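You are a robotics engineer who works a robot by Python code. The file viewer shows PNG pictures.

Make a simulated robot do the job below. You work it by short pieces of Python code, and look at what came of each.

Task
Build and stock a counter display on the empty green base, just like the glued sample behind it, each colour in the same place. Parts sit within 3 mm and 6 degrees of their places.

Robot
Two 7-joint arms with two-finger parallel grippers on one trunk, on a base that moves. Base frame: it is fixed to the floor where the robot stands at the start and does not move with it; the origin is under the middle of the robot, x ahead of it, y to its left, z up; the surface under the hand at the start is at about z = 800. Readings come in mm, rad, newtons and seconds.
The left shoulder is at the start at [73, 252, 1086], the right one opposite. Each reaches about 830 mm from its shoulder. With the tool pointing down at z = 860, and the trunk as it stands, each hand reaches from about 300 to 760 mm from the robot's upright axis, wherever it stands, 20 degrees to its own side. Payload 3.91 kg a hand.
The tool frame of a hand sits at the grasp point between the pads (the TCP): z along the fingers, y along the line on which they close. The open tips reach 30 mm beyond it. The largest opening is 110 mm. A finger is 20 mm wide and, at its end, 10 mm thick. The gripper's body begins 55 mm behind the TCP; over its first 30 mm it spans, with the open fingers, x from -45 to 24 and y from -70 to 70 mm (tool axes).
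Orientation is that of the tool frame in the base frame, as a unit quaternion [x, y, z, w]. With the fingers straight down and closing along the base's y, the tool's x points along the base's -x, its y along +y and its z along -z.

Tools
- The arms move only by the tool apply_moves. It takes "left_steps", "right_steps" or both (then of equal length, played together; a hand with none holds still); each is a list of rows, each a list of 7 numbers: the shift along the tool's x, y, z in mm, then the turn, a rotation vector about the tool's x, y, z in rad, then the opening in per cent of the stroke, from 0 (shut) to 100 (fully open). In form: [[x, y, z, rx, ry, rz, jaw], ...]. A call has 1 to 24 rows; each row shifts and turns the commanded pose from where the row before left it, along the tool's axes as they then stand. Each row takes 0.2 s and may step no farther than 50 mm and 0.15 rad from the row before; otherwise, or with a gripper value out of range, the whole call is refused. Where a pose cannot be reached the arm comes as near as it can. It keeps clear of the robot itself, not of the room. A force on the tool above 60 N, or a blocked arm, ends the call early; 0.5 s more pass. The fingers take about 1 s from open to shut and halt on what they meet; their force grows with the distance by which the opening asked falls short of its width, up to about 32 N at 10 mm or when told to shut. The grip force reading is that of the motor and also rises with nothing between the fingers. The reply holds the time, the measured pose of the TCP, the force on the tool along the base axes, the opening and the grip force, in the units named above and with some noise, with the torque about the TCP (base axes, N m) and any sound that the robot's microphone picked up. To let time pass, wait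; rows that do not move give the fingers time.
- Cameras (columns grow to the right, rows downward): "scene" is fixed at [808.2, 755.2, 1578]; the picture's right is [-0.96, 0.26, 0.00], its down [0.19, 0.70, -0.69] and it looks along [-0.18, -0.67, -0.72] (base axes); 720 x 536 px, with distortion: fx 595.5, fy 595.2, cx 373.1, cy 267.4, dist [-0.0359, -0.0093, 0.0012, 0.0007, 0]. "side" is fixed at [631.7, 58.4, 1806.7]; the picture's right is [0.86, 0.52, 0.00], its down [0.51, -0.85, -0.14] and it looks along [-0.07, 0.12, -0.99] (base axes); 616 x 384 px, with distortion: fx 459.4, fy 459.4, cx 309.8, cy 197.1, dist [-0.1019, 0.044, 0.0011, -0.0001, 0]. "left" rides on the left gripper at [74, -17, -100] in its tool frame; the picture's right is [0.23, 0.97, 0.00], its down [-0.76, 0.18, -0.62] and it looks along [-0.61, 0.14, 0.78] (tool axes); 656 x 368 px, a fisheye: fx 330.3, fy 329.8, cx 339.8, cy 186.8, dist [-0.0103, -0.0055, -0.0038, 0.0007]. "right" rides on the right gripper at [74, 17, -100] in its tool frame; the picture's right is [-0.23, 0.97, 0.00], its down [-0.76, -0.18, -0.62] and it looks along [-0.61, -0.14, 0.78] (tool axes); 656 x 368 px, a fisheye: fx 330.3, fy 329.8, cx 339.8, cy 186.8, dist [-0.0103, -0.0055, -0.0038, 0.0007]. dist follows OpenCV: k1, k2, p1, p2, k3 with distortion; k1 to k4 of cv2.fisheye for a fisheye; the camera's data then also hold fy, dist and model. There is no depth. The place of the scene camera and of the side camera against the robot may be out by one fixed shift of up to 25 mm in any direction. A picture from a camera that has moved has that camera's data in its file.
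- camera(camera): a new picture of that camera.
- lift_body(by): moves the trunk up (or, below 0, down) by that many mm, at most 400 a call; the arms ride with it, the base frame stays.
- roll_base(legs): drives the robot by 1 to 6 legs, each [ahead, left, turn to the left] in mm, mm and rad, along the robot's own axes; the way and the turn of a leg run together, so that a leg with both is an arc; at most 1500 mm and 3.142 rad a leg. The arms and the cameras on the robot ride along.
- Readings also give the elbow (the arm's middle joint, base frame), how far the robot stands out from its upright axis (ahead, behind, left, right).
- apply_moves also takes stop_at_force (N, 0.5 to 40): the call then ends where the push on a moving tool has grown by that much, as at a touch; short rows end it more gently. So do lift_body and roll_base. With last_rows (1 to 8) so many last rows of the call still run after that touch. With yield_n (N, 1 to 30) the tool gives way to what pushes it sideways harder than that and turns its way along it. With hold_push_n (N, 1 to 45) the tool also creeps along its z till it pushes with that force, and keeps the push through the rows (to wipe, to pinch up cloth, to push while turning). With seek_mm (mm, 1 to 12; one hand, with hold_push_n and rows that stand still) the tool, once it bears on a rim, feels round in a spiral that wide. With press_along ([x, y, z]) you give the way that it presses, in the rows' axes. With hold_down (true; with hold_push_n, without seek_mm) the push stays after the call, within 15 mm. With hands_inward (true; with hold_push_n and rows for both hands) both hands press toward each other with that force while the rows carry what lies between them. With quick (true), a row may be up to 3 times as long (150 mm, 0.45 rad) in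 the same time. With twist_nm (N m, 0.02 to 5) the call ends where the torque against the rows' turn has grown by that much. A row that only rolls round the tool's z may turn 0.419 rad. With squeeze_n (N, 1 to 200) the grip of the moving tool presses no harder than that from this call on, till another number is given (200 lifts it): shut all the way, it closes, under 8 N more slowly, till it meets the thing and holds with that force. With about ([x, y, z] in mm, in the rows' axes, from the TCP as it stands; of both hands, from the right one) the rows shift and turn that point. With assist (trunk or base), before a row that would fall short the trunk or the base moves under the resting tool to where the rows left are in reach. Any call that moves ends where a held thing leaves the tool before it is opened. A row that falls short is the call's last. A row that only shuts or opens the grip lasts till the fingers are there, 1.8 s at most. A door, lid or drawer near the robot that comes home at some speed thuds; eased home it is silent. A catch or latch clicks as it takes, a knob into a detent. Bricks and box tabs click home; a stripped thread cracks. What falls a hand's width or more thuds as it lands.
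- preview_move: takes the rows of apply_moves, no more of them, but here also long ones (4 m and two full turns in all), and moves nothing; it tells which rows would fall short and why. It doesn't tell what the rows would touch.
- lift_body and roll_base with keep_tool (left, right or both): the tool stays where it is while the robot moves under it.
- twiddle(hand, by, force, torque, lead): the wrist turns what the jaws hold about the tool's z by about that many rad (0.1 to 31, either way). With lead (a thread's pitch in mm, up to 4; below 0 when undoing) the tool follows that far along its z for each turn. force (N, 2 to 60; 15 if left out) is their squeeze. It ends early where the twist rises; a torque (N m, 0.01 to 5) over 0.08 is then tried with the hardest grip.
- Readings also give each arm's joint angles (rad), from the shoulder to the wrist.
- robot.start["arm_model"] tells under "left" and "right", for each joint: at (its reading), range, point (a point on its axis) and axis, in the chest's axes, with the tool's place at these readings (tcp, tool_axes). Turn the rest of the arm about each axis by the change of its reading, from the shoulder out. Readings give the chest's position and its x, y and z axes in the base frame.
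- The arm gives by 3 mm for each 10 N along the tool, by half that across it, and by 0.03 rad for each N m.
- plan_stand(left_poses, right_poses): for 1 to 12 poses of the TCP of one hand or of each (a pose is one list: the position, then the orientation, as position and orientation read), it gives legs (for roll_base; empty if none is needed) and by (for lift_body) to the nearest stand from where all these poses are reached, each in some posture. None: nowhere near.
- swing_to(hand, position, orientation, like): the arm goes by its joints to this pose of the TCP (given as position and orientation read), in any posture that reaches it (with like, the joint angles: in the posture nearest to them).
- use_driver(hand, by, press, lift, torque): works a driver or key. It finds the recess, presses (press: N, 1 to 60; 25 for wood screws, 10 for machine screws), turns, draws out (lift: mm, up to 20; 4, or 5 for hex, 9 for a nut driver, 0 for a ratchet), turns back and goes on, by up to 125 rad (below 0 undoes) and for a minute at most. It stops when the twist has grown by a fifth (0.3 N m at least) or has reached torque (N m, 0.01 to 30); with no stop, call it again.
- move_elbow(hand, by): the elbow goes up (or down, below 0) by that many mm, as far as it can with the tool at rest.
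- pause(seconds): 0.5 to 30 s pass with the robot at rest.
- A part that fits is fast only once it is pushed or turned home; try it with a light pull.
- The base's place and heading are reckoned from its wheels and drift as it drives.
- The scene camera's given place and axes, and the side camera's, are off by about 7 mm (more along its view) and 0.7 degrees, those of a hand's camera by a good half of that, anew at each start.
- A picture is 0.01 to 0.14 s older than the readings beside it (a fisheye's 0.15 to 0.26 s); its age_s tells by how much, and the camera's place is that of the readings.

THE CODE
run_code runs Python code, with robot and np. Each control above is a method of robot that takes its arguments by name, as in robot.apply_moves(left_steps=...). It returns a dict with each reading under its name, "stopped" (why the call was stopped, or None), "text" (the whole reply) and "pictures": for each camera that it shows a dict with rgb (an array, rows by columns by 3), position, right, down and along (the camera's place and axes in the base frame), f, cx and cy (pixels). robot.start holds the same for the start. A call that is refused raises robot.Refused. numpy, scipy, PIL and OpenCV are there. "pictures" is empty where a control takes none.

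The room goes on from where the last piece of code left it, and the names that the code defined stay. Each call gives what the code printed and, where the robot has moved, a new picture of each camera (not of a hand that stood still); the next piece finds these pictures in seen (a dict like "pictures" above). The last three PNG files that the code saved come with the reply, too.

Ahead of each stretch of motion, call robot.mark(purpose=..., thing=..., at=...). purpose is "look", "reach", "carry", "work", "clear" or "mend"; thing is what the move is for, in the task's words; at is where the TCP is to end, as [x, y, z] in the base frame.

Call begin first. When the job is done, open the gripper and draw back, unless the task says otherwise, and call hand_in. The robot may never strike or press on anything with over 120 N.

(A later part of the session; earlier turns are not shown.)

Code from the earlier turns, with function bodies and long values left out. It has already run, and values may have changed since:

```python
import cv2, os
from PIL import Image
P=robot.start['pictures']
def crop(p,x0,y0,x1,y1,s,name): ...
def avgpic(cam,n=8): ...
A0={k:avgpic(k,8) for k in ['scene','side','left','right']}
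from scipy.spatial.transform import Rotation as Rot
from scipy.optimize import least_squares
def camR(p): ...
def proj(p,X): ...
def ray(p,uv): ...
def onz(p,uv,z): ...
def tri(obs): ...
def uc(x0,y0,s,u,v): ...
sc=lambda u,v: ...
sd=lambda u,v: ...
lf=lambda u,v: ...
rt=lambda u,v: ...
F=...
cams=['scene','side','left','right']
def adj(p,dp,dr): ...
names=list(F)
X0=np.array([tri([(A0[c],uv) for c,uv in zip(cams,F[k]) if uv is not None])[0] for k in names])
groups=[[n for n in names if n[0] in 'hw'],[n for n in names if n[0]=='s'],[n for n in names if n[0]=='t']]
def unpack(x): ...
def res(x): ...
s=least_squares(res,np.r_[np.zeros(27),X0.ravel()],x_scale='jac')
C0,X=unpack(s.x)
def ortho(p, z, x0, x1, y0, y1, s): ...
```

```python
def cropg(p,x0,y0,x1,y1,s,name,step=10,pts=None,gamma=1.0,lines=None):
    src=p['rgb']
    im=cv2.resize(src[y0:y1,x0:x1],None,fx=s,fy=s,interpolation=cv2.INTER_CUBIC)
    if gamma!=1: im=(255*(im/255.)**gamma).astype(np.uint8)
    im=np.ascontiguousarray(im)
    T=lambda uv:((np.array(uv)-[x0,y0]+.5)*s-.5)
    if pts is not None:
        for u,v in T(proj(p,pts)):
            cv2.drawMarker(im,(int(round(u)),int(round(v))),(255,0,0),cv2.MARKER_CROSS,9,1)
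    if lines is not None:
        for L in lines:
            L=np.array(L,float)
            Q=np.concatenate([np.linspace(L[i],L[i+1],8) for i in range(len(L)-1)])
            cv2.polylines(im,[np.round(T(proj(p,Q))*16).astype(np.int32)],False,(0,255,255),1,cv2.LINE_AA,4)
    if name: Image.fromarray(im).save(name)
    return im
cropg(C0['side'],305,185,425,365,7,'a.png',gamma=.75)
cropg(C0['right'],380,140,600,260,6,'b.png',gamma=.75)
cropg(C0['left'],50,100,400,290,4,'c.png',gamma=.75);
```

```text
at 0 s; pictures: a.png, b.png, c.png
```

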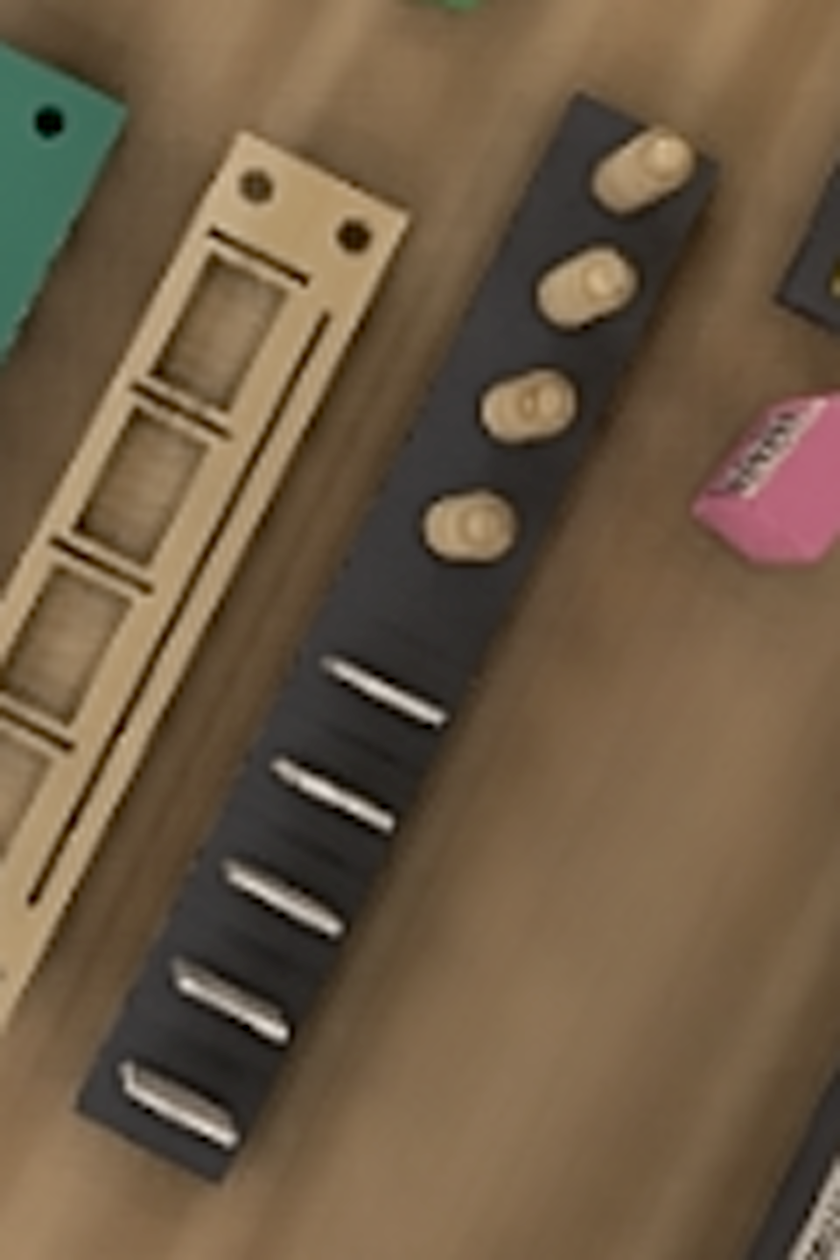

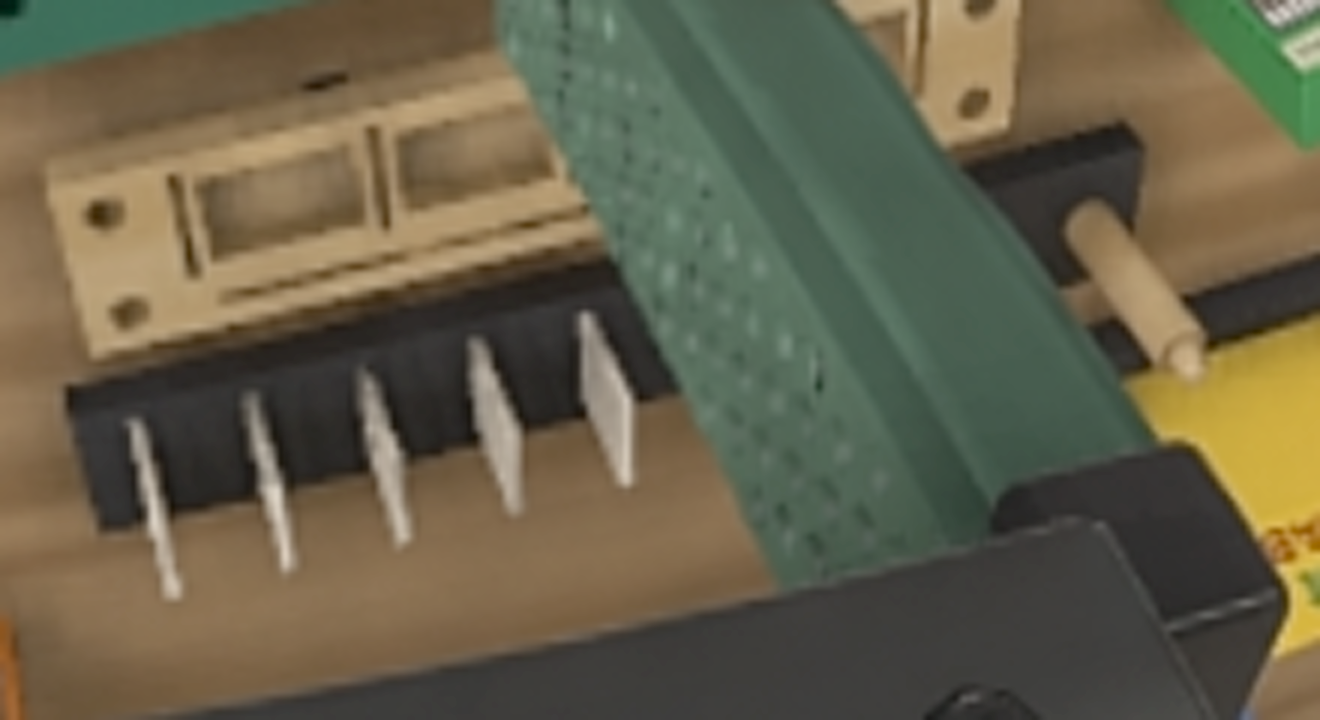

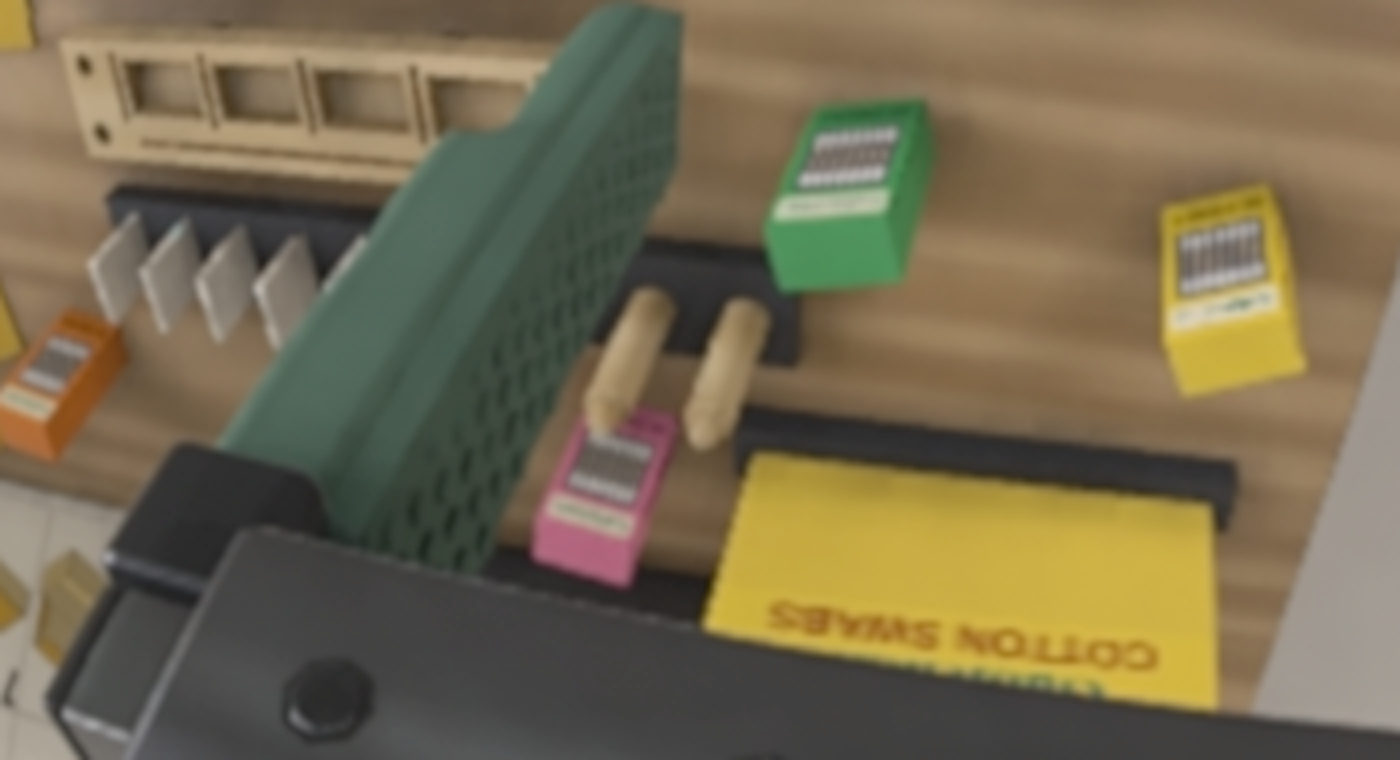

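```python
sc2=lambda u,v:uc(265,210,7,u,v)
sd2=lambda u,v:uc(305,185,7,u,v)
rt2=lambda u,v:uc(380,140,6,u,v)
lf2=lambda u,v:uc(50,100,4,u,v)
sc3=lambda u,v:uc(10,140,4,u,v)
sd3=lambda u,v:uc(390,230,5,u,v)
G={
'post3tip':(sc2(508,940),sd2(666,153),lf2(703,436),rt2(1192,370)),
'post2tip':(sc2(451,797),sd2(606,279),lf2(603,419),None),
'post1tip':(sc2(399,659),sd2(543,402),None,None),
'post0tip':(sc2(347,529),sd2(481,527),None,None),
'd4F':(sc2(362,443),sd2(333,663),None,rt2(628,400)),
'd4B':(sc2(226,478),sd2(445,719),None,rt2(627,485)),
'd3F':(sc2(327,349),sd2(278,770),lf2(259,292),rt2(516,432)),
'd3B':(sc2(191,384),sd2(392,824),lf2(277,348),rt2(517,514)),
'd2F':(sc2(291,257),sd2(229,876),lf2(199,282),rt2(398,465)),
'd2B':(sc2(158,289),sd2(340,931),lf2(219,339),rt2(403,546)),
'd1F':(sc2(257,170),sd2(178,982),lf2(144,272),rt2(281,494)),
'd1B':(sc2(127,199),sd2(287,1037),lf2(165,331),rt2(290,572)),
'd0F':(sc2(224,85),sd2(126,1087),lf2(92,262),rt2(161,520)),
'd0B':(sc2(98,112),sd2(235,1141),lf2(112,318),rt2(175,598)),
'rackLF':(sc2(657,1181),sd2(579,92),None,rt2(1143,147)),
'rackLB':(sc2(437,1242),sd2(720,163),lf2(798,364),None),
'rackRF':(sc2(247,141),sd2(77,1103),lf2(107,205),rt2(69,409)),
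'rackRB':(sc2(67,186),sd2(218,1185),None,rt2(103,532)),
'signTL':(sc(238,915),sd(1061,293),None,rt(1336,888)),
'signTR':(sc(119,505),sd(921,605),None,None),
'signBL':(sc(268,1028),sd(986,340),lf2(1212,505),rt(1226,738)),
'signBR':(None,sd(858,618),lf2(755,452),None),
'baseLB':(sc(531,449),sd(501,524),lf(595,279),rt(901,455)),
'baseRB':(sc(366,132),sd(292,934),lf(171,273),rt(221,614)),
'baseRF':(sc(592,73),sd(63,810),None,rt(91,208)),
'baseLF':(None,sd(275,413),None,rt(886,56)),
'shLF':(sc(477,474),sd(561,539),None,rt(921,533)),
'shLB':(sc(376,503),sd(642,579),None,rt(913,645)),
'shRF':(sc(318,146),sd(353,945),lf(196,332),rt(272,688)),
'shRB':(sc(233,170),sd(435,988),lf(218,416),rt(302,797)),
'SholeLF':(sc3(368,767),sd3(769,324),None,None),
'SholeLB':(sc3(257,797),sd3(852,366),None,None),
'StubP':(sc3(582,664),sd3(577,308),None,None),
'StubB':(sc3(565,525),sd3(502,474),None,None),
'StubG':(sc3(548,402),sd3(425,644),None,None),
'SsignTL':(sc3(84,462),sd3(1050,478),None,None),
'SbaseLF':(sc3(770,855),sd3(447,155),None,None),
'SdivLF':(sc3(343,636),sd3(790,372),None,None),
'SboxG_LF':(sc3(310,554),sd3(833,405),None,None),
'SboxG_LB':(sc3(214,577),sd3(906,438),None,None),
'SboxG_RB':(sc3(213,490),sd3(861,551),None,None),
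}
GX={}
for k,v in G.items():
    X_,e=tri([(C0[c],uv) for c,uv in zip(cams,v) if uv is not None]); GX[k]=X_
    print(k,X_,e)
print(onz(C0['scene'],[sc(531,466),sc(378,518),sc(264,667),sc(355,639)],813))
cropg(C0['scene'],380,330,460,500,7,'a.png',gamma=.8)
cropg(C0['side'],350,95,530,280,7,'b.png',gamma=.8)
cropg(C0['scene'],165,305,350,536,5,'c.png',gamma=.8);
```

```text
post3tip [731.4  268.72 890.58] [array([-0.2,  0.3]), array([-0.1,  0.1]), array([-0.4,  0.3]), array([ 0.3, -0.3])]
post2tip [734.58 228.85 888.8 ] [array([-0. ,  0.7]), array([-0.1, -0.3]), array([-0.8,  0.3])]
post1tip [737.23 188.3  889.92] [array([0., 0.]), array([0., 0.])]
post0tip [740.41 148.25 890.  ] [array([0.3, 0. ]), array([0.2, 0.1])]
d4F [727.75  93.95 858.52] [array([0.7, 0. ]), array([0.4, 0.3]), array([-0.1,  0. ])]
d4B [762.47  96.7  858.32] [array([-0.2,  0.3]), array([-0.4,  0. ]), array([0.1, 0.3])]
d3F [730.6   60.72 859.4 ] [array([ 0.1, -0.4]), array([ 1.2, -0.2]), array([-0.5, -1. ]), array([-0.1,  0. ])]
d3B [764.87  62.72 857.58] [array([-0.,  0.]), array([-0.3, -0. ]), array([0.2, 0.5]), array([-0.2, -0.2])]
d2F [733.53  26.87 859.36] [array([-0.1, -0.3]), array([ 0.9, -0.3]), array([-0.5, -0.4]), array([-0.1, -0.5])]
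d2B [767.69  28.69 857.83] [array([-0.3,  0.1]), array([-0.3, -0.1]), array([-0.2,  0.7]), array([-0. , -0.6])]
d1F [736.1   -6.63 859.04] [array([-0.1, -0.2]), array([ 0.7, -0.5]), array([-0.5,  0.1]), array([-0.4, -0.6])]
d1B [770.12  -4.85 857.91] [array([-0.3,  0.3]), array([-0.2, -0.3]), array([-0.4,  0.5]), array([-0.2, -0.4])]
d0F [738.37 -40.45 858.61] [array([0.1, 0. ]), array([ 0.4, -0.4]), array([-0.4,  0.6]), array([-0.6, -0.6])]
d0B [771.89 -38.74 857.84] [array([-0.1,  0.4]), array([-0.6, -0.2]), array([-0.1,  1.3]), array([-0.3, -0.6])]
rackLF [706.31 286.58 819.56] [array([-0.3, -0.3]), array([ 0.1, -0.1]), array([ 0. , -0.3])]
rackLB [754.65 289.92 817.7 ] [array([0.2, 0.8]), array([-0.5,  0. ]), array([-0.4,  0.7])]
rackRF [732.72 -58.71 819.67] [array([0. , 0.6]), array([0. , 0.3]), array([-0.3, -1.5]), array([0.7, 1.5])]
rackRB [781.6  -56.13 819.35] [array([ 0.2, -0. ]), array([ 0.3, -0.2]), array([-0.4,  0.1])]
signTL [796.41 474.78 939.98] [array([-0.2, -0.7]), array([ 0.4, -0.4]), array([-0.2, -0.3])]
signTR [811.03 275.31 941.66] [array([-1.2, -0.1]), array([-0.6, -0.5])]
signBL [791.04 473.67 822.62] [array([ 0.4, -0.2]), array([ 0.1, -0.2]), array([-0. ,  1.3]), array([-0.5, -0.8])]
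signBR [807.66 274.49 818.52] [array([-0.4,  0.2]), array([0.4, 0.3])]
baseLB [588.6  207.8  827.29] [array([ 0.1, -0.2]), array([0.2, 0.3]), array([0.2, 0.1]), array([ 0.2, -0.4])]
baseRB [610.05 -69.39 826.68] [array([-0.1, -1.1]), array([ 0.1, -0.2]), array([ 1.1, -0.2]), array([-0.3, -0.1])]
baseRF [452.02 -81.57 827.99] [array([0.3, 0.2]), array([-0.3,  0.3]), array([0.5, 0.4])]
baseLF [431.45 194.09 829.96] [array([-0. , -0.1]), array([-0.1,  0.1])]
shLF [623.76 219.33 831.27] [array([-0.6, -0.1]), array([-0.2, -0.3]), array([ 0. , -0.2])]
shLB [679.61 223.88 831.35] [array([-0.3, -0.1]), array([ 0., -0.]), array([ 0.1, -0.2])]
shRF [644.55 -55.29 831.03] [array([-0. ,  0.4]), array([ 0.1, -0.1]), array([-0.4,  0. ]), array([-0. ,  0.1])]
shRB [700.37 -50.65 830.4 ] [array([-0.1, -0.5]), array([ 0.5, -0.1]), array([-0. , -0.1]), array([-0.1, -0.5])]
SholeLF [1024.32  246.6   992.38] [array([-0.1, -0. ]), array([-0., -0.])]
SholeLB [1058.2   249.38  992.12] [array([-0.3, -0. ]), array([-0.2, -0.1])]
StubP [960.43 215.98 987.61] [array([-1.1, -0.1]), array([-0.7, -0.5])]
StubB [964.94 150.57 988.26] [array([-0.9, -0.1]), array([-0.6, -0.4])]
StubG [970.38  84.87 987.74] [array([-0.7, -0.1]), array([-0.5, -0.4])]
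SsignTL [1062.97  225.11 1117.98] [array([-0.6, -0.1]), array([-0.4, -0.2])]
SbaseLF [916.34 253.42 915.24] [array([-0.5, -0. ]), array([-0.3, -0.2])]
SdivLF [1019.39  227.74 1032.65] [array([0.1, 0. ]), array([0.1, 0. ])]
SboxG_LF [1020.92  219.99 1062.53] [array([-1. , -0.2]), array([-0.7, -0.4])]
SboxG_LB [1047.76  223.13 1063.31] [array([-0.6, -0.1]), array([-0.4, -0.2])]
SboxG_RB [1052.02  183.41 1062.21] [array([-0.7, -0.1]), array([-0.5, -0.3])]
[[588.35 208.79 813.  ]
 [677.52 220.71 813.  ]
 [755.19 294.26 813.  ]
 [707.6  290.32 813.  ]]
at 0 s; pictures: a.png, b.png, c.png
```

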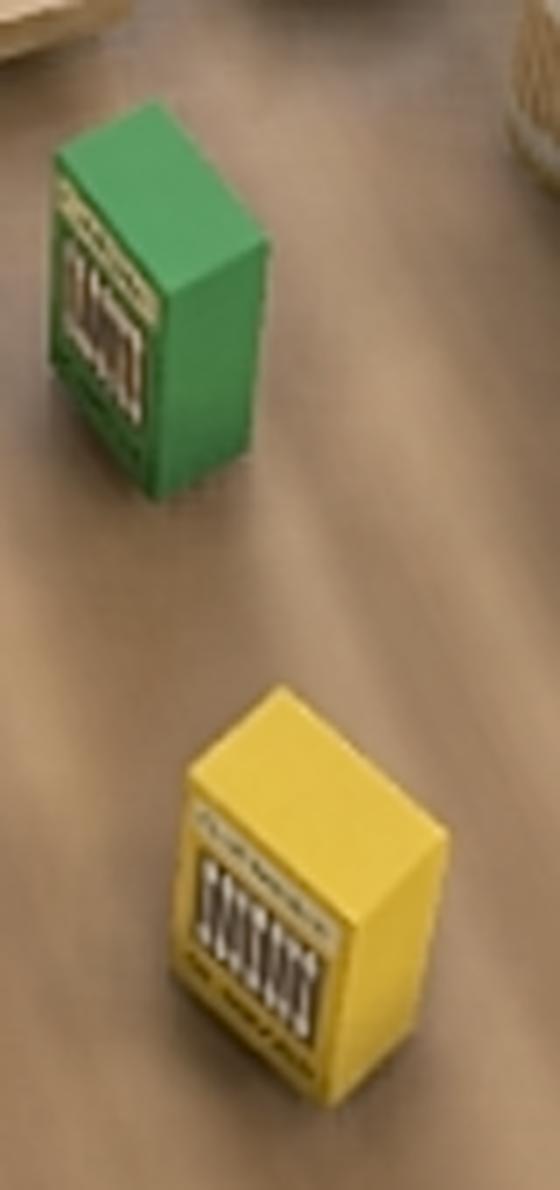

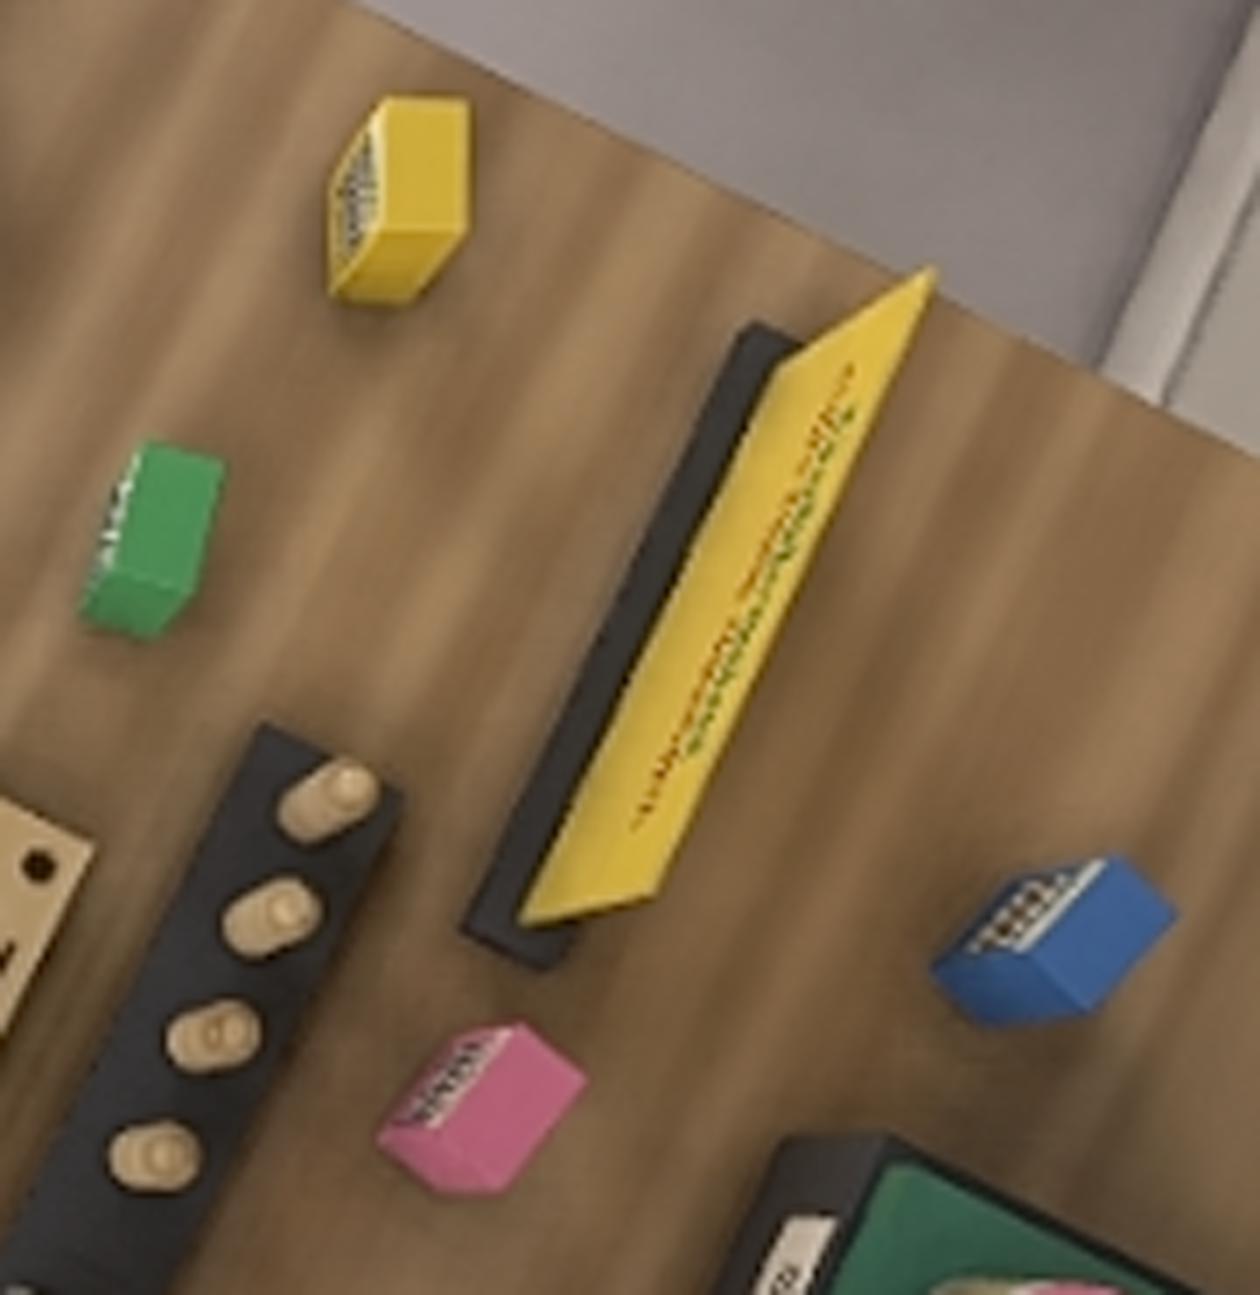

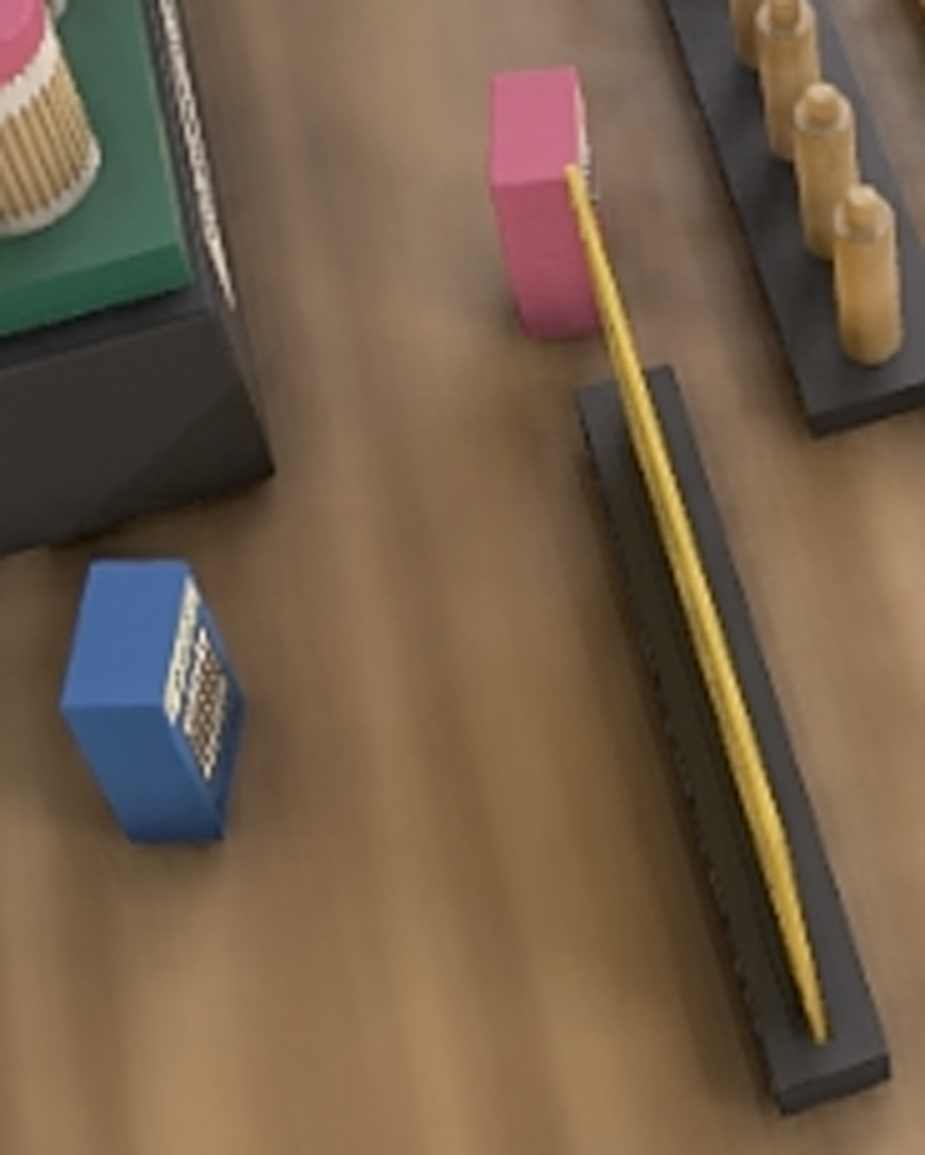

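```python
sc4=lambda u,v:uc(380,330,7,u,v)
sd4=lambda u,v:uc(350,95,7,u,v)
sc5=lambda u,v:uc(165,305,5,u,v)
B={
'g_RB':(sc4(56,154),sd4(196,594),lf2(779,290),rt(1112,657)),
'g_RF':(sc4(157,100),sd4(117,572),lf2(767,232),rt(1104,610)),
'g_LF':(sc4(270,241),sd4(146,440),lf2(886,220),rt(1181,584)),
'g_LB':(sc4(168,295),sd4(226,461),lf2(902,283),rt(1180,630)),
'g_botLB':(sc4(158,501),None,None,None),
'y_RB':(sc4(189,773),sd4(469,230),lf2(1185,396),rt(1303,638)),
'y_RF':(sc4(283,685),sd4(384,232),lf2(1170,340),None),
'y_LF':(sc4(450,833),sd4(386,97),lf2(1288,314),None),
'y_LB':(sc4(355,924),sd4(471,97),lf2(1306,370),None),
'y_botLF':(sc4(414,1030),sd4(327,175),lf2(1270,185),rt(1259,477)),
'y_botRB':(sc4(172,973),sd4(410,303),None,rt(1207,540)),
'p_RB':(sc5(493,73),sd4(495,1194),lf2(533,557),None),
'p_RF':(sc5(575,66),sd4(430,1137),lf2(536,520),None),
'p_LF':(sc5(578,174),sd4(520,1020),lf2(635,538),None),
'p_LB':(sc5(491,184),sd4(588,1078),lf2(630,586),None),
'b_RB':(sc5(92,561),sd4(1083,1016),None,None),
'b_RF':(sc5(188,562),sd4(1022,954),None,None),
'b_LF':(sc5(164,707),sd4(1116,853),None,None),
'b_LB':(sc5(61,705),sd4(1178,913),None,None),
'holdLF':(sc5(889,1051),sd4(752,320),lf2(1237,480),None),
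'holdRF':(sc5(672,364),sd4(463,928),lf2(735,425),None),
'holdRB':(sc5(577,390),sd4(547,969),None,None),
}
for k,v in B.items():
    o=[(C0[c],uv) for c,uv in zip(cams,v) if uv is not None]
    if len(o)<2: continue
    X_,e=tri(o); GX[k]=X_
    print(k,X_,e)
BOX={}
for c in 'gypb':
    Q=np.array([GX[c+'_'+k] for k in ['RF','LF','LB','RB']])
    d=(Q[1]-Q[0]+Q[2]-Q[3])/2; w=(Q[3]-Q[0]+Q[2]-Q[1])/2
    BOX[c]=(Q.mean(0),np.arctan2(-d[0],d[1]))
    print(c,Q.mean(0),np.degrees(BOX[c][1]),np.linalg.norm(d),np.linalg.norm(w),np.degrees(np.arctan2(w[1],w[0])))
print(onz(C0['scene'],[sc4(158,501),sc4(330,1108),sc5(128,841),sc5(222,840)],807))
print(np.degrees(np.arctan2(555.64-536.53,188.31+60.13)))
def Rdown(yaw=0,tilt=0):
    # yaw about base z; tilt>0: fingers point forward (away from the robot)
    R0=np.array([[-1,0,0],[0,1,0],[0,0,-1.]]).T
    return Rot.from_euler('z',yaw).as_matrix()@Rot.from_euler('y',-tilt).as_matrix()@R0
def pose(p,R): return list(map(float,p))+list(map(float,Rot.from_matrix(R).as_quat()))
ya=np.radians(4.4)
LP=[pose([731,268,865],Rdown(ya+np.pi/2)),pose([970,345,860],Rdown(.3)),pose([803,375,925],Rdown(ya-np.pi/2)),pose([448,248,870],Rdown(0)),pose([488,-39,885],Rdown(0)),pose([555,-60,880],Rdown(0)),pose([590,70,1020],Rdown(ya-np.pi/2))]
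print(robot.plan_stand(left_poses=LP))
for q in LP: print(robot.plan_stand(left_poses=[q]))
```

```text
g_RB [663.79 295.19 884.52] [array([-0.1, -0.4]), array([-0.5, -0.4]), array([1.1, 0.1]), array([-0.7,  0.7])]
g_RF [640.96 288.05 883.08] [array([-0.7,  0.5]), array([-0.6,  0. ]), array([-0. , -1.2]), array([0.6, 1. ])]
g_LF [629.15 327.05 885.78] [array([-0.6, -0.7]), array([ 0. , -0.1]), array([0.6, 0.6]), array([-0.1, -0.8])]
g_LB [652.61 334.2  885.76] [array([-0.5, -0.6]), array([ 0.1, -0.1]), array([0.2, 0.8]), array([-0.1, -1. ])]
y_RB [678.37 434.13 884.44] [array([0.1, 0.2]), array([-0.6, -0.1]), array([0.7, 0.1]), array([-0.4,  0.8])]
y_RF [657.03 421.64 883.59] [array([-0.4,  0.5]), array([-0.2, -0.6]), array([-0.9,  0. ])]
y_LF [637.16 457.48 884.63] [array([-0.3,  0.1]), array([-0.2, -0.1]), array([0.1, 0.1])]
y_LB [658.98 470.24 885.07] [array([0.1, 0.5]), array([-0.5,  0.2]), array([0.1, 0.7])]
y_botLF [636.49 457.59 806.66] [array([ 0.5, -1.3]), array([ 0.9, -0.1]), array([0.5, 0.3]), array([-0.6, -0.7])]
y_botRB [677.86 434.64 800.66] [array([0.7, 0.9]), array([-0.7, -0.2]), array([-0.3,  1.2])]
p_RB [827.64 189.6  883.81] [array([-0.2, -0.1]), array([ 0.1, -0.2]), array([-0.2, -0.2])]
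p_RF [803.29 193.84 884.  ] [array([-0.1,  0. ]), array([ 0.1, -0.2]), array([-0.2, -0.2])]
p_LF [808.25 235.47 881.77] [array([0.5, 1.7]), array([-0.8,  0.2]), array([-0.8,  1.3])]
p_LB [833.83 232.41 884.41] [array([-0.1,  0.7]), array([-0.1, -0.3]), array([-0.7,  0.2])]
b_RB [952.72 324.83 882.32] [array([0., 0.]), array([0., 0.])]
b_RF [928.22 331.39 881.93] [array([-0.1, -0. ]), array([-0., -0.])]
b_LF [937.53 372.32 883.29] [array([-0.5, -0. ]), array([-0.3, -0.2])]
b_LB [962.21 366.   884.66] [array([-0.1, -0. ]), array([-0.1, -0. ])]
holdLF [775.37 481.01 819.54] [array([0.4, 0.6]), array([-0.5,  0.4]), array([0.1, 0.7])]
holdRF [791.93 263.49 819.99] [array([0.2, 0.5]), array([ 0.2, -0.2]), array([-0.8,  0. ])]
holdRB [820.81 265.2  821.41] [array([0.3, 0. ]), array([0.1, 0.1])]
g [646.63 311.12 884.79] 16.42845375624091 40.709108502792986 24.233162470613745 17.163381034855927
y [657.88 445.87 884.43] 28.613061930707925 40.99110920774153 25.00886024070652 30.323425795846806
p [818.25 212.83 883.5 ] -7.524167988034966 42.59378195446557 25.263110078324956 -8.30809349090737
b [945.17 348.63 883.05] -12.894592026532733 42.15169712376461 25.431424605088324 -14.677739213693853
[[651.44 334.77 807.  ]
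 [658.41 469.73 807.  ]
 [962.88 366.5  807.  ]
 [937.9  372.76 807.  ]]
4.398528996800391
{'stopped': None, 'text': 'legs: None\nby: None', 'legs': None, 'by': None, 'pictures': {}}
{'stopped': None, 'text': 'legs: [[150.0, 0.0, 0.0]]\nby: 0.0', 'legs': [[150.0, 0.0, 0.0]], 'by': 0.0, 'pictures': {}}
{'stopped': None, 'text': 'legs: [[375.0, 0.0, 0.0]]\nby: 0.0', 'legs': [[375.0, 0.0, 0.0]], 'by': 0.0, 'pictures': {}}
{'stopped': None, 'text': 'legs: [[225.0, 75.0, 0.0]]\nby: 0.0', 'legs': [[225.0, 75.0, 0.0]], 'by': 0.0, 'pictures': {}}
{'stopped': None, 'text': 'legs: []\nby: 0.0', 'legs': [], 'by': 0.0, 'pictures': {}}
{'stopped': None, 'text': 'legs: []\nby: 0.0', 'legs': [], 'by': 0.0, 'pictures': {}}
{'stopped': None, 'text': 'legs: [[75.0, 0.0, 0.0]]\nby: 0.0', 'legs': [[75.0, 0.0, 0.0]], 'by': 0.0, 'pictures': {}}
{'stopped': None, 'text': 'legs: [[75.0, 0.0, 0.0]]\nby: 0.0', 'legs': [[75.0, 0.0, 0.0]], 'by': 0.0, 'pictures': {}}
at 0 s; pictures: scene, side
```

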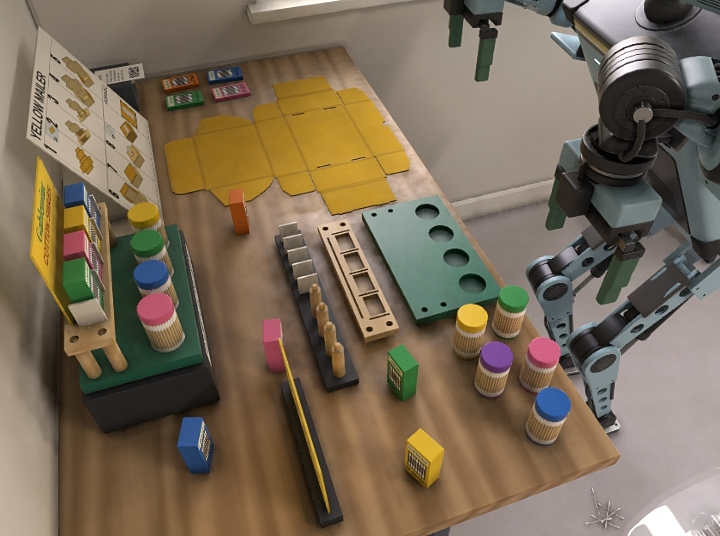

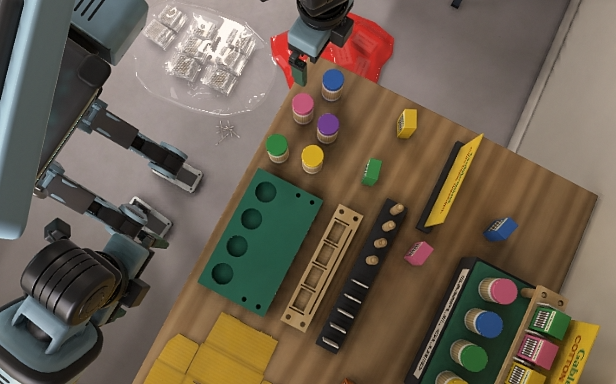

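```python
print('floor',onz(C0['side'],[(228,131),(215,144),(240,138),(225,114),(200,175),(190,192),(172,222),(135,200),(152,172)],0))
print('table edge',onz(C0['side'],[(180+0/3.5,50+850/3.5),(180+385/3.5,50+135/3.5)],807),onz(C0['scene'],[(619,457),(342,45)],807))
H=np.pi/2
def poses(sg):
    D={}
    D['post3']=([731,269,885],ya);D['post0']=([740,148,885],ya)
    D['hLF']=([536,188,893],ya);D['hRF']=([555,-60,893],ya);D['hRB']=([589,-57,893],ya)
    D['shelf']=([661,84,846],ya+sg*H);D['shelfP']=([563,65,917],ya+sg*H)
    D['div0']=([755,-40,866],ya);D['slot0']=([567,-39,990],ya);D['slot4']=([551,169,990],ya)
    for c in 'gypb': D['box'+c]=([*BOX[c][0][:2],889],BOX[c][1]+sg*H)
    D['pock0']=([565,-13,1040],ya+sg*H);D['pock3']=([553,143,1040],ya+sg*H)
    D['sign']=([803,375,936],ya+sg*H);D['signP']=([582,67,1080],ya+sg*H)
    D['tubG']=([448,249,893],0);D['tubP']=([448,353,893],0);D['tubB']=([474,433,893],0);D['tubY']=([524,267,893],0)
    D['w0']=([488,-39,905],ya);D['w3']=([473,157,905],ya)
    return D
def test(stand,sg,hand='left'):
    x,y,th=stand; Rz=Rot.from_euler('z',-th).as_matrix(); bad=[]
    for k,(p,yw) in poses(sg).items():
        q=pose(Rz@(np.array(p,float)-[x,y,0]),Rz@Rdown(yw))
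        r=robot.plan_stand(**{hand+'_poses':[q]})
        if r['legs']!=[] or r['by']: bad.append((k,r['legs'],r['by']))
    return bad
import time
for st in [(200,0,0),(180,60,-.35),(200,100,-.5)]:
    t=time.time(); print(st,test(st,1),time.time()-t)
def ortho2(p,o,yaw,a0,a1,b0,b1,s):
    # rows: local x (up = +x), cols: local y (left = +y)
    xs=np.arange(a1,a0,-1/s); ys=np.arange(b1,b0,-1/s)
    YY,XX=np.meshgrid(ys,xs); c,sn=np.cos(yaw),np.sin(yaw)
    uv=proj(p,np.c_[o[0]+c*XX.ravel()-sn*YY.ravel(),o[1]+sn*XX.ravel()+c*YY.ravel(),np.full(XX.size,o[2])]).reshape(XX.shape+(2,)).astype(np.float32)
    return cv2.remap(p['rgb'],uv[...,0],uv[...,1],cv2.INTER_CUBIC)
so=X[[names.index(n) for n in ['sRF','sRB','sLF','sLB']]].mean(0); print(so)
Image.fromarray(np.vstack([ortho2(C0[c],so,ya,-35,35,-150,150,4) for c in cams])).save('a.png')
```

```text
floor [[ 74.67 358.23   0.  ]
 [ 59.16 284.73   0.  ]
 [132.89 359.     0.  ]
 [ 24.21 412.51   0.  ]
 [ 77.83 145.55   0.  ]
 [ 81.57  66.51   0.  ]
 [ 86.5  -72.26   0.  ]
 [-92.41 -78.09   0.  ]
 [-97.6   53.27   0.  ]]
table edge [[ 429.4  -125.67  807.  ]
 [ 389.19  391.75  807.  ]] [[ 387.17  499.46  807.  ]
 [ 481.02 -800.89  807.  ]]
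(200, 0, 0) [('hRB', [], 100.0), ('div0', [[75.0, 0.0, 0.0]], 0.0), ('slot0', [], 100.0), ('boxp', [[75.0, 0.0, 0.0]], 0.0), ('boxb', [[150.0, 75.0, 0.0]], -100.0), ('pock0', [], 100.0), ('sign', [[75.0, 0.0, 0.0]], 0.0), ('tubG', [[-75.0, -75.0, 0.0]], 0.0), ('tubP', [[-75.0, 0.0, 0.0]], 0.0), ('tubY', [], 100.0), ('w3', [], 100.0)] 7.886178731918335
(180, 60, -0.35) [('hLF', [], 100.0), ('div0', [], -100.0), ('boxb', [[75.0, 75.0, 0.0]], 0.0), ('tubG', [[-150.0, 0.0, 0.0]], 0.0), ('tubP', [[-150.0, 0.0, 0.0]], 0.0), ('tubB', [[0.0, -75.0, 0.0]], 0.0), ('tubY', [[-75.0, 0.0, 0.0]], 0.0), ('w3', [[-75.0, 75.0, 0.0]], 0.0)] 8.11655330657959
(200, 100, -0.5) [('hLF', [[-75.0, 0.0, 0.0]], 0.0), ('slot4', [], -100.0), ('boxb', [[75.0, 0.0, 0.0]], 0.0), ('tubG', [[-150.0, 0.0, 0.0]], 100.0), ('tubP', [[-75.0, -150.0, 0.0]], 0.0), ('tubB', [], -200.0), ('tubY', [[-75.0, 0.0, 0.0]], 100.0), ('w3', [[-75.0, 75.0, 0.0]], 0.0)] 7.783448696136475
[661.35  83.72 831.3 ]
at 0 s; pictures: scene, side, a.png
```

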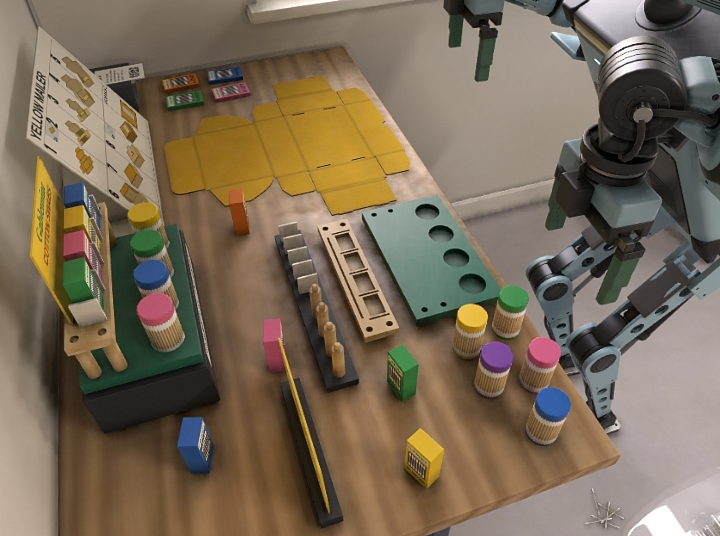

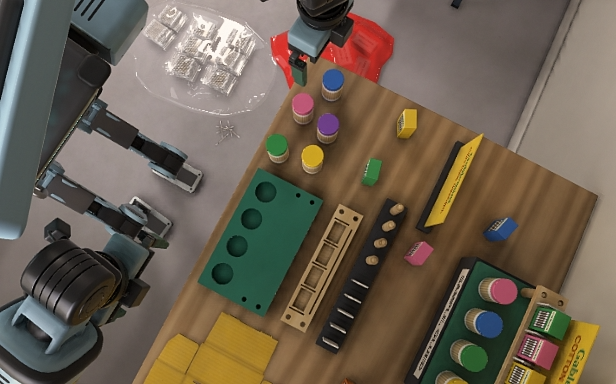

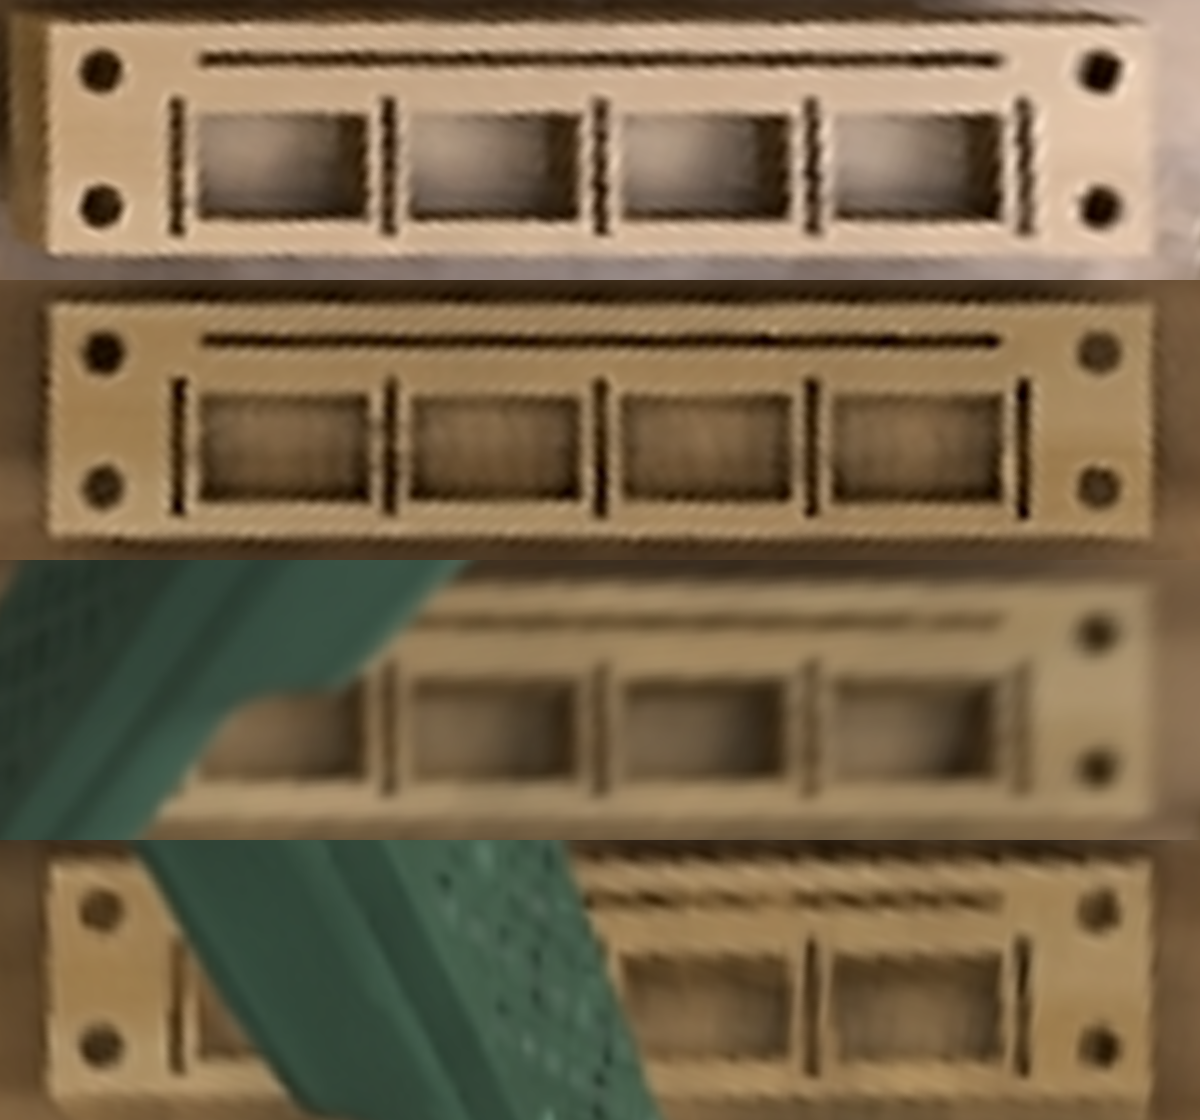

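```python
def rmap(hand,z,yaw,xs,ys):
    print(hand,z,round(np.degrees(yaw)),'cols y=',list(ys))
    for x in xs:
        row=''
        for y in ys:
            r=robot.plan_stand(**{hand+'_poses':[pose([x,y,z],Rdown(yaw))]})
            row+=(' # ' if (r['legs']==[] and not r['by']) else ((' ^ ' if r['by']>0 else ' v ') if r['legs']==[] else ' . '))
        print(x,row)
t=time.time()
rmap('left',890,0,range(700,249,-50),range(400,-201,-100))
rmap('left',1000,H,range(700,249,-50),range(400,-201,-100))
print(time.time()-t)
```

```text
left 890 0 cols y= [400, 300, 200, 100, 0, -100, -200]
700  .  .  .  .  .  .  . 
650  .  .  .  .  .  .  . 
600  .  .  .  .  .  .  . 
550  #  #  #  #  .  .  . 
500  #  #  #  #  #  .  . 
450  #  #  #  #  ^  .  . 
400  #  #  #  #  ^  ^  . 
350  #  #  #  #  #  #  . 
300  #  ^  ^  #  #  #  . 
250  ^  .  .  ^  #  #  . 
left 1000 90 cols y= [400, 300, 200, 100, 0, -100, -200]
700  .  .  .  .  .  .  . 
650  .  .  .  .  .  .  . 
600  .  .  .  .  .  .  . 
550  #  #  #  #  .  .  . 
500  #  #  #  #  #  .  . 
450  #  #  #  #  ^  .  . 
400  #  #  #  #  v  ^  . 
350  #  #  #  #  #  ^  . 
300  #  v  v  #  #  #  . 
250  v  v  .  .  ^  ^  . 
44.62373089790344
at 0 s; pictures: scene, side
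```

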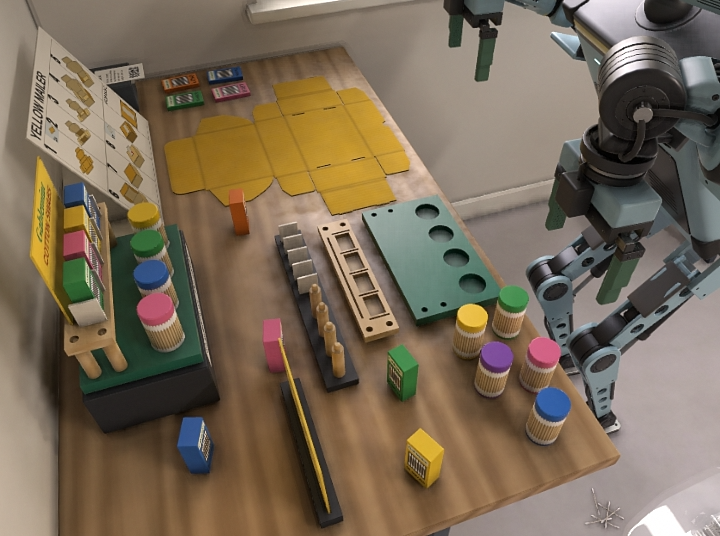

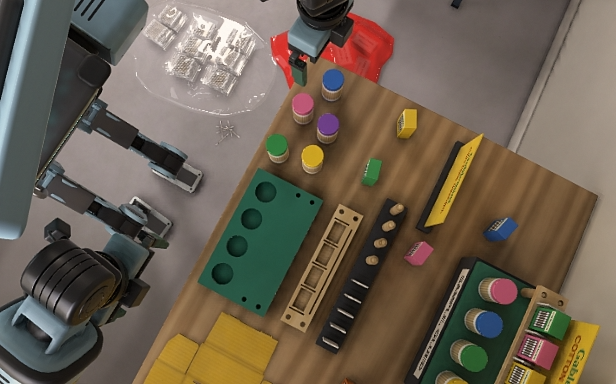

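```python
ST=dict(robot.start)
def cur(hand,r=None):
    r=r or ST
    return np.array(r[hand+'_position'],float),Rot.from_quat(r[hand+'_orientation']).as_matrix()
def rows_between(seq,p0,R0):
    # seq: list of (p,R,jaw) -> relative rows
    rows=[]
    for p,R,j in seq:
        d=R0.T@(np.array(p,float)-p0); rv=Rot.from_matrix(R0.T@R).as_rotvec()
        rows.append([*map(float,d),*map(float,rv),float(j)]); p0,R0=np.array(p,float),R
    return rows
print(robot.start['left_position'],robot.start['left_orientation'])
p0,R0=cur('left')
for tgt,yw in [([600,250,890],0),([650,250,890],0),([690,250,890],0),([730,250,890],0),([650,350,890],H),([690,350,890],H),([690,350,890],-H),([600,0,890],0),([300,200,900],0),([250,250,900],0),([300,150,1000],H),([300,150,1000],-H)]:
    r=robot.preview_move(left_steps=rows_between([(tgt,Rdown(yw),100)],p0,R0))
    print(tgt,round(yw,2),r['text'])
print(r.keys())
```

```text
[467.7, 376.3, 1125.6] [-0.001, 1.0, 0.0, 0.0]
[600, 250, 890] 0 every row is in reach
[650, 250, 890] 0 left hand would fall short: row 1 (row 1: joint 2 at its end (1 is at the shoulder); short by 21.0 mm and 0.0 rad; another posture of the arm reaches the last pose; with assist the robot looks for a place from which the rows are in reach)
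[690, 250, 890] 0 left hand would fall short: row 1 (row 1: joint 2 at its end (1 is at the shoulder); short by 67.0 mm and 0.0 rad; another posture of the arm reaches the last pose; with assist the robot looks for a place from which the rows are in reach)
[730, 250, 890] 0 left hand would fall short: row 1 (row 1: joint 2 at its end (1 is at the shoulder); short by 113.0 mm and 0.0 rad; the last pose is in reach with the trunk moved by -150.0 mm; with assist the robot looks for a place from which the rows are in reach)
[650, 350, 890] 1.57 every row is in reach
[690, 350, 890] 1.57 left hand would fall short: row 1 (row 1: joint 2 at its end (1 is at the shoulder); short by 26.0 mm and 0.122 rad; another posture of the arm reaches the last pose; with assist the robot looks for a place from which the rows are in reach)
[690, 350, 890] -1.57 left hand would fall short: row 1 (row 1: joint 2 at its end (1 is at the shoulder); short by 26.0 mm and 0.122 rad; another posture of the arm reaches the last pose; with assist the robot looks for a place from which the rows are in reach)
[600, 0, 890] 0 left hand would fall short: row 1 (row 1: joint 2 at its end (1 is at the shoulder); short by 196.0 mm and 0.0 rad; another posture of the arm reaches the last pose; with assist the robot looks for a place from which the rows are in reach)
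[300, 200, 900] 0 left hand would fall short: row 1 (row 1: joint 4 at its end (1 is at the shoulder); short by 52.0 mm and 0.0 rad; the last pose is in reach with the trunk moved by 100.0 mm; with assist the robot looks for a place from which the rows are in reach)
[250, 250, 900] 0 left hand would fall short: row 1 (row 1: joint 4 at its end (1 is at the shoulder); short by 103.0 mm and 0.0 rad; the last pose is in reach with the trunk moved by 150.0 mm; with assist the robot looks for a place from which the rows are in reach)
[300, 150, 1000] 1.57 every row is in reach
[300, 150, 1000] -1.57 every row is in reach
dict_keys(['stopped', 'text', 'every row is in reach', 'pictures'])
at 0 s; pictures: scene, side
```

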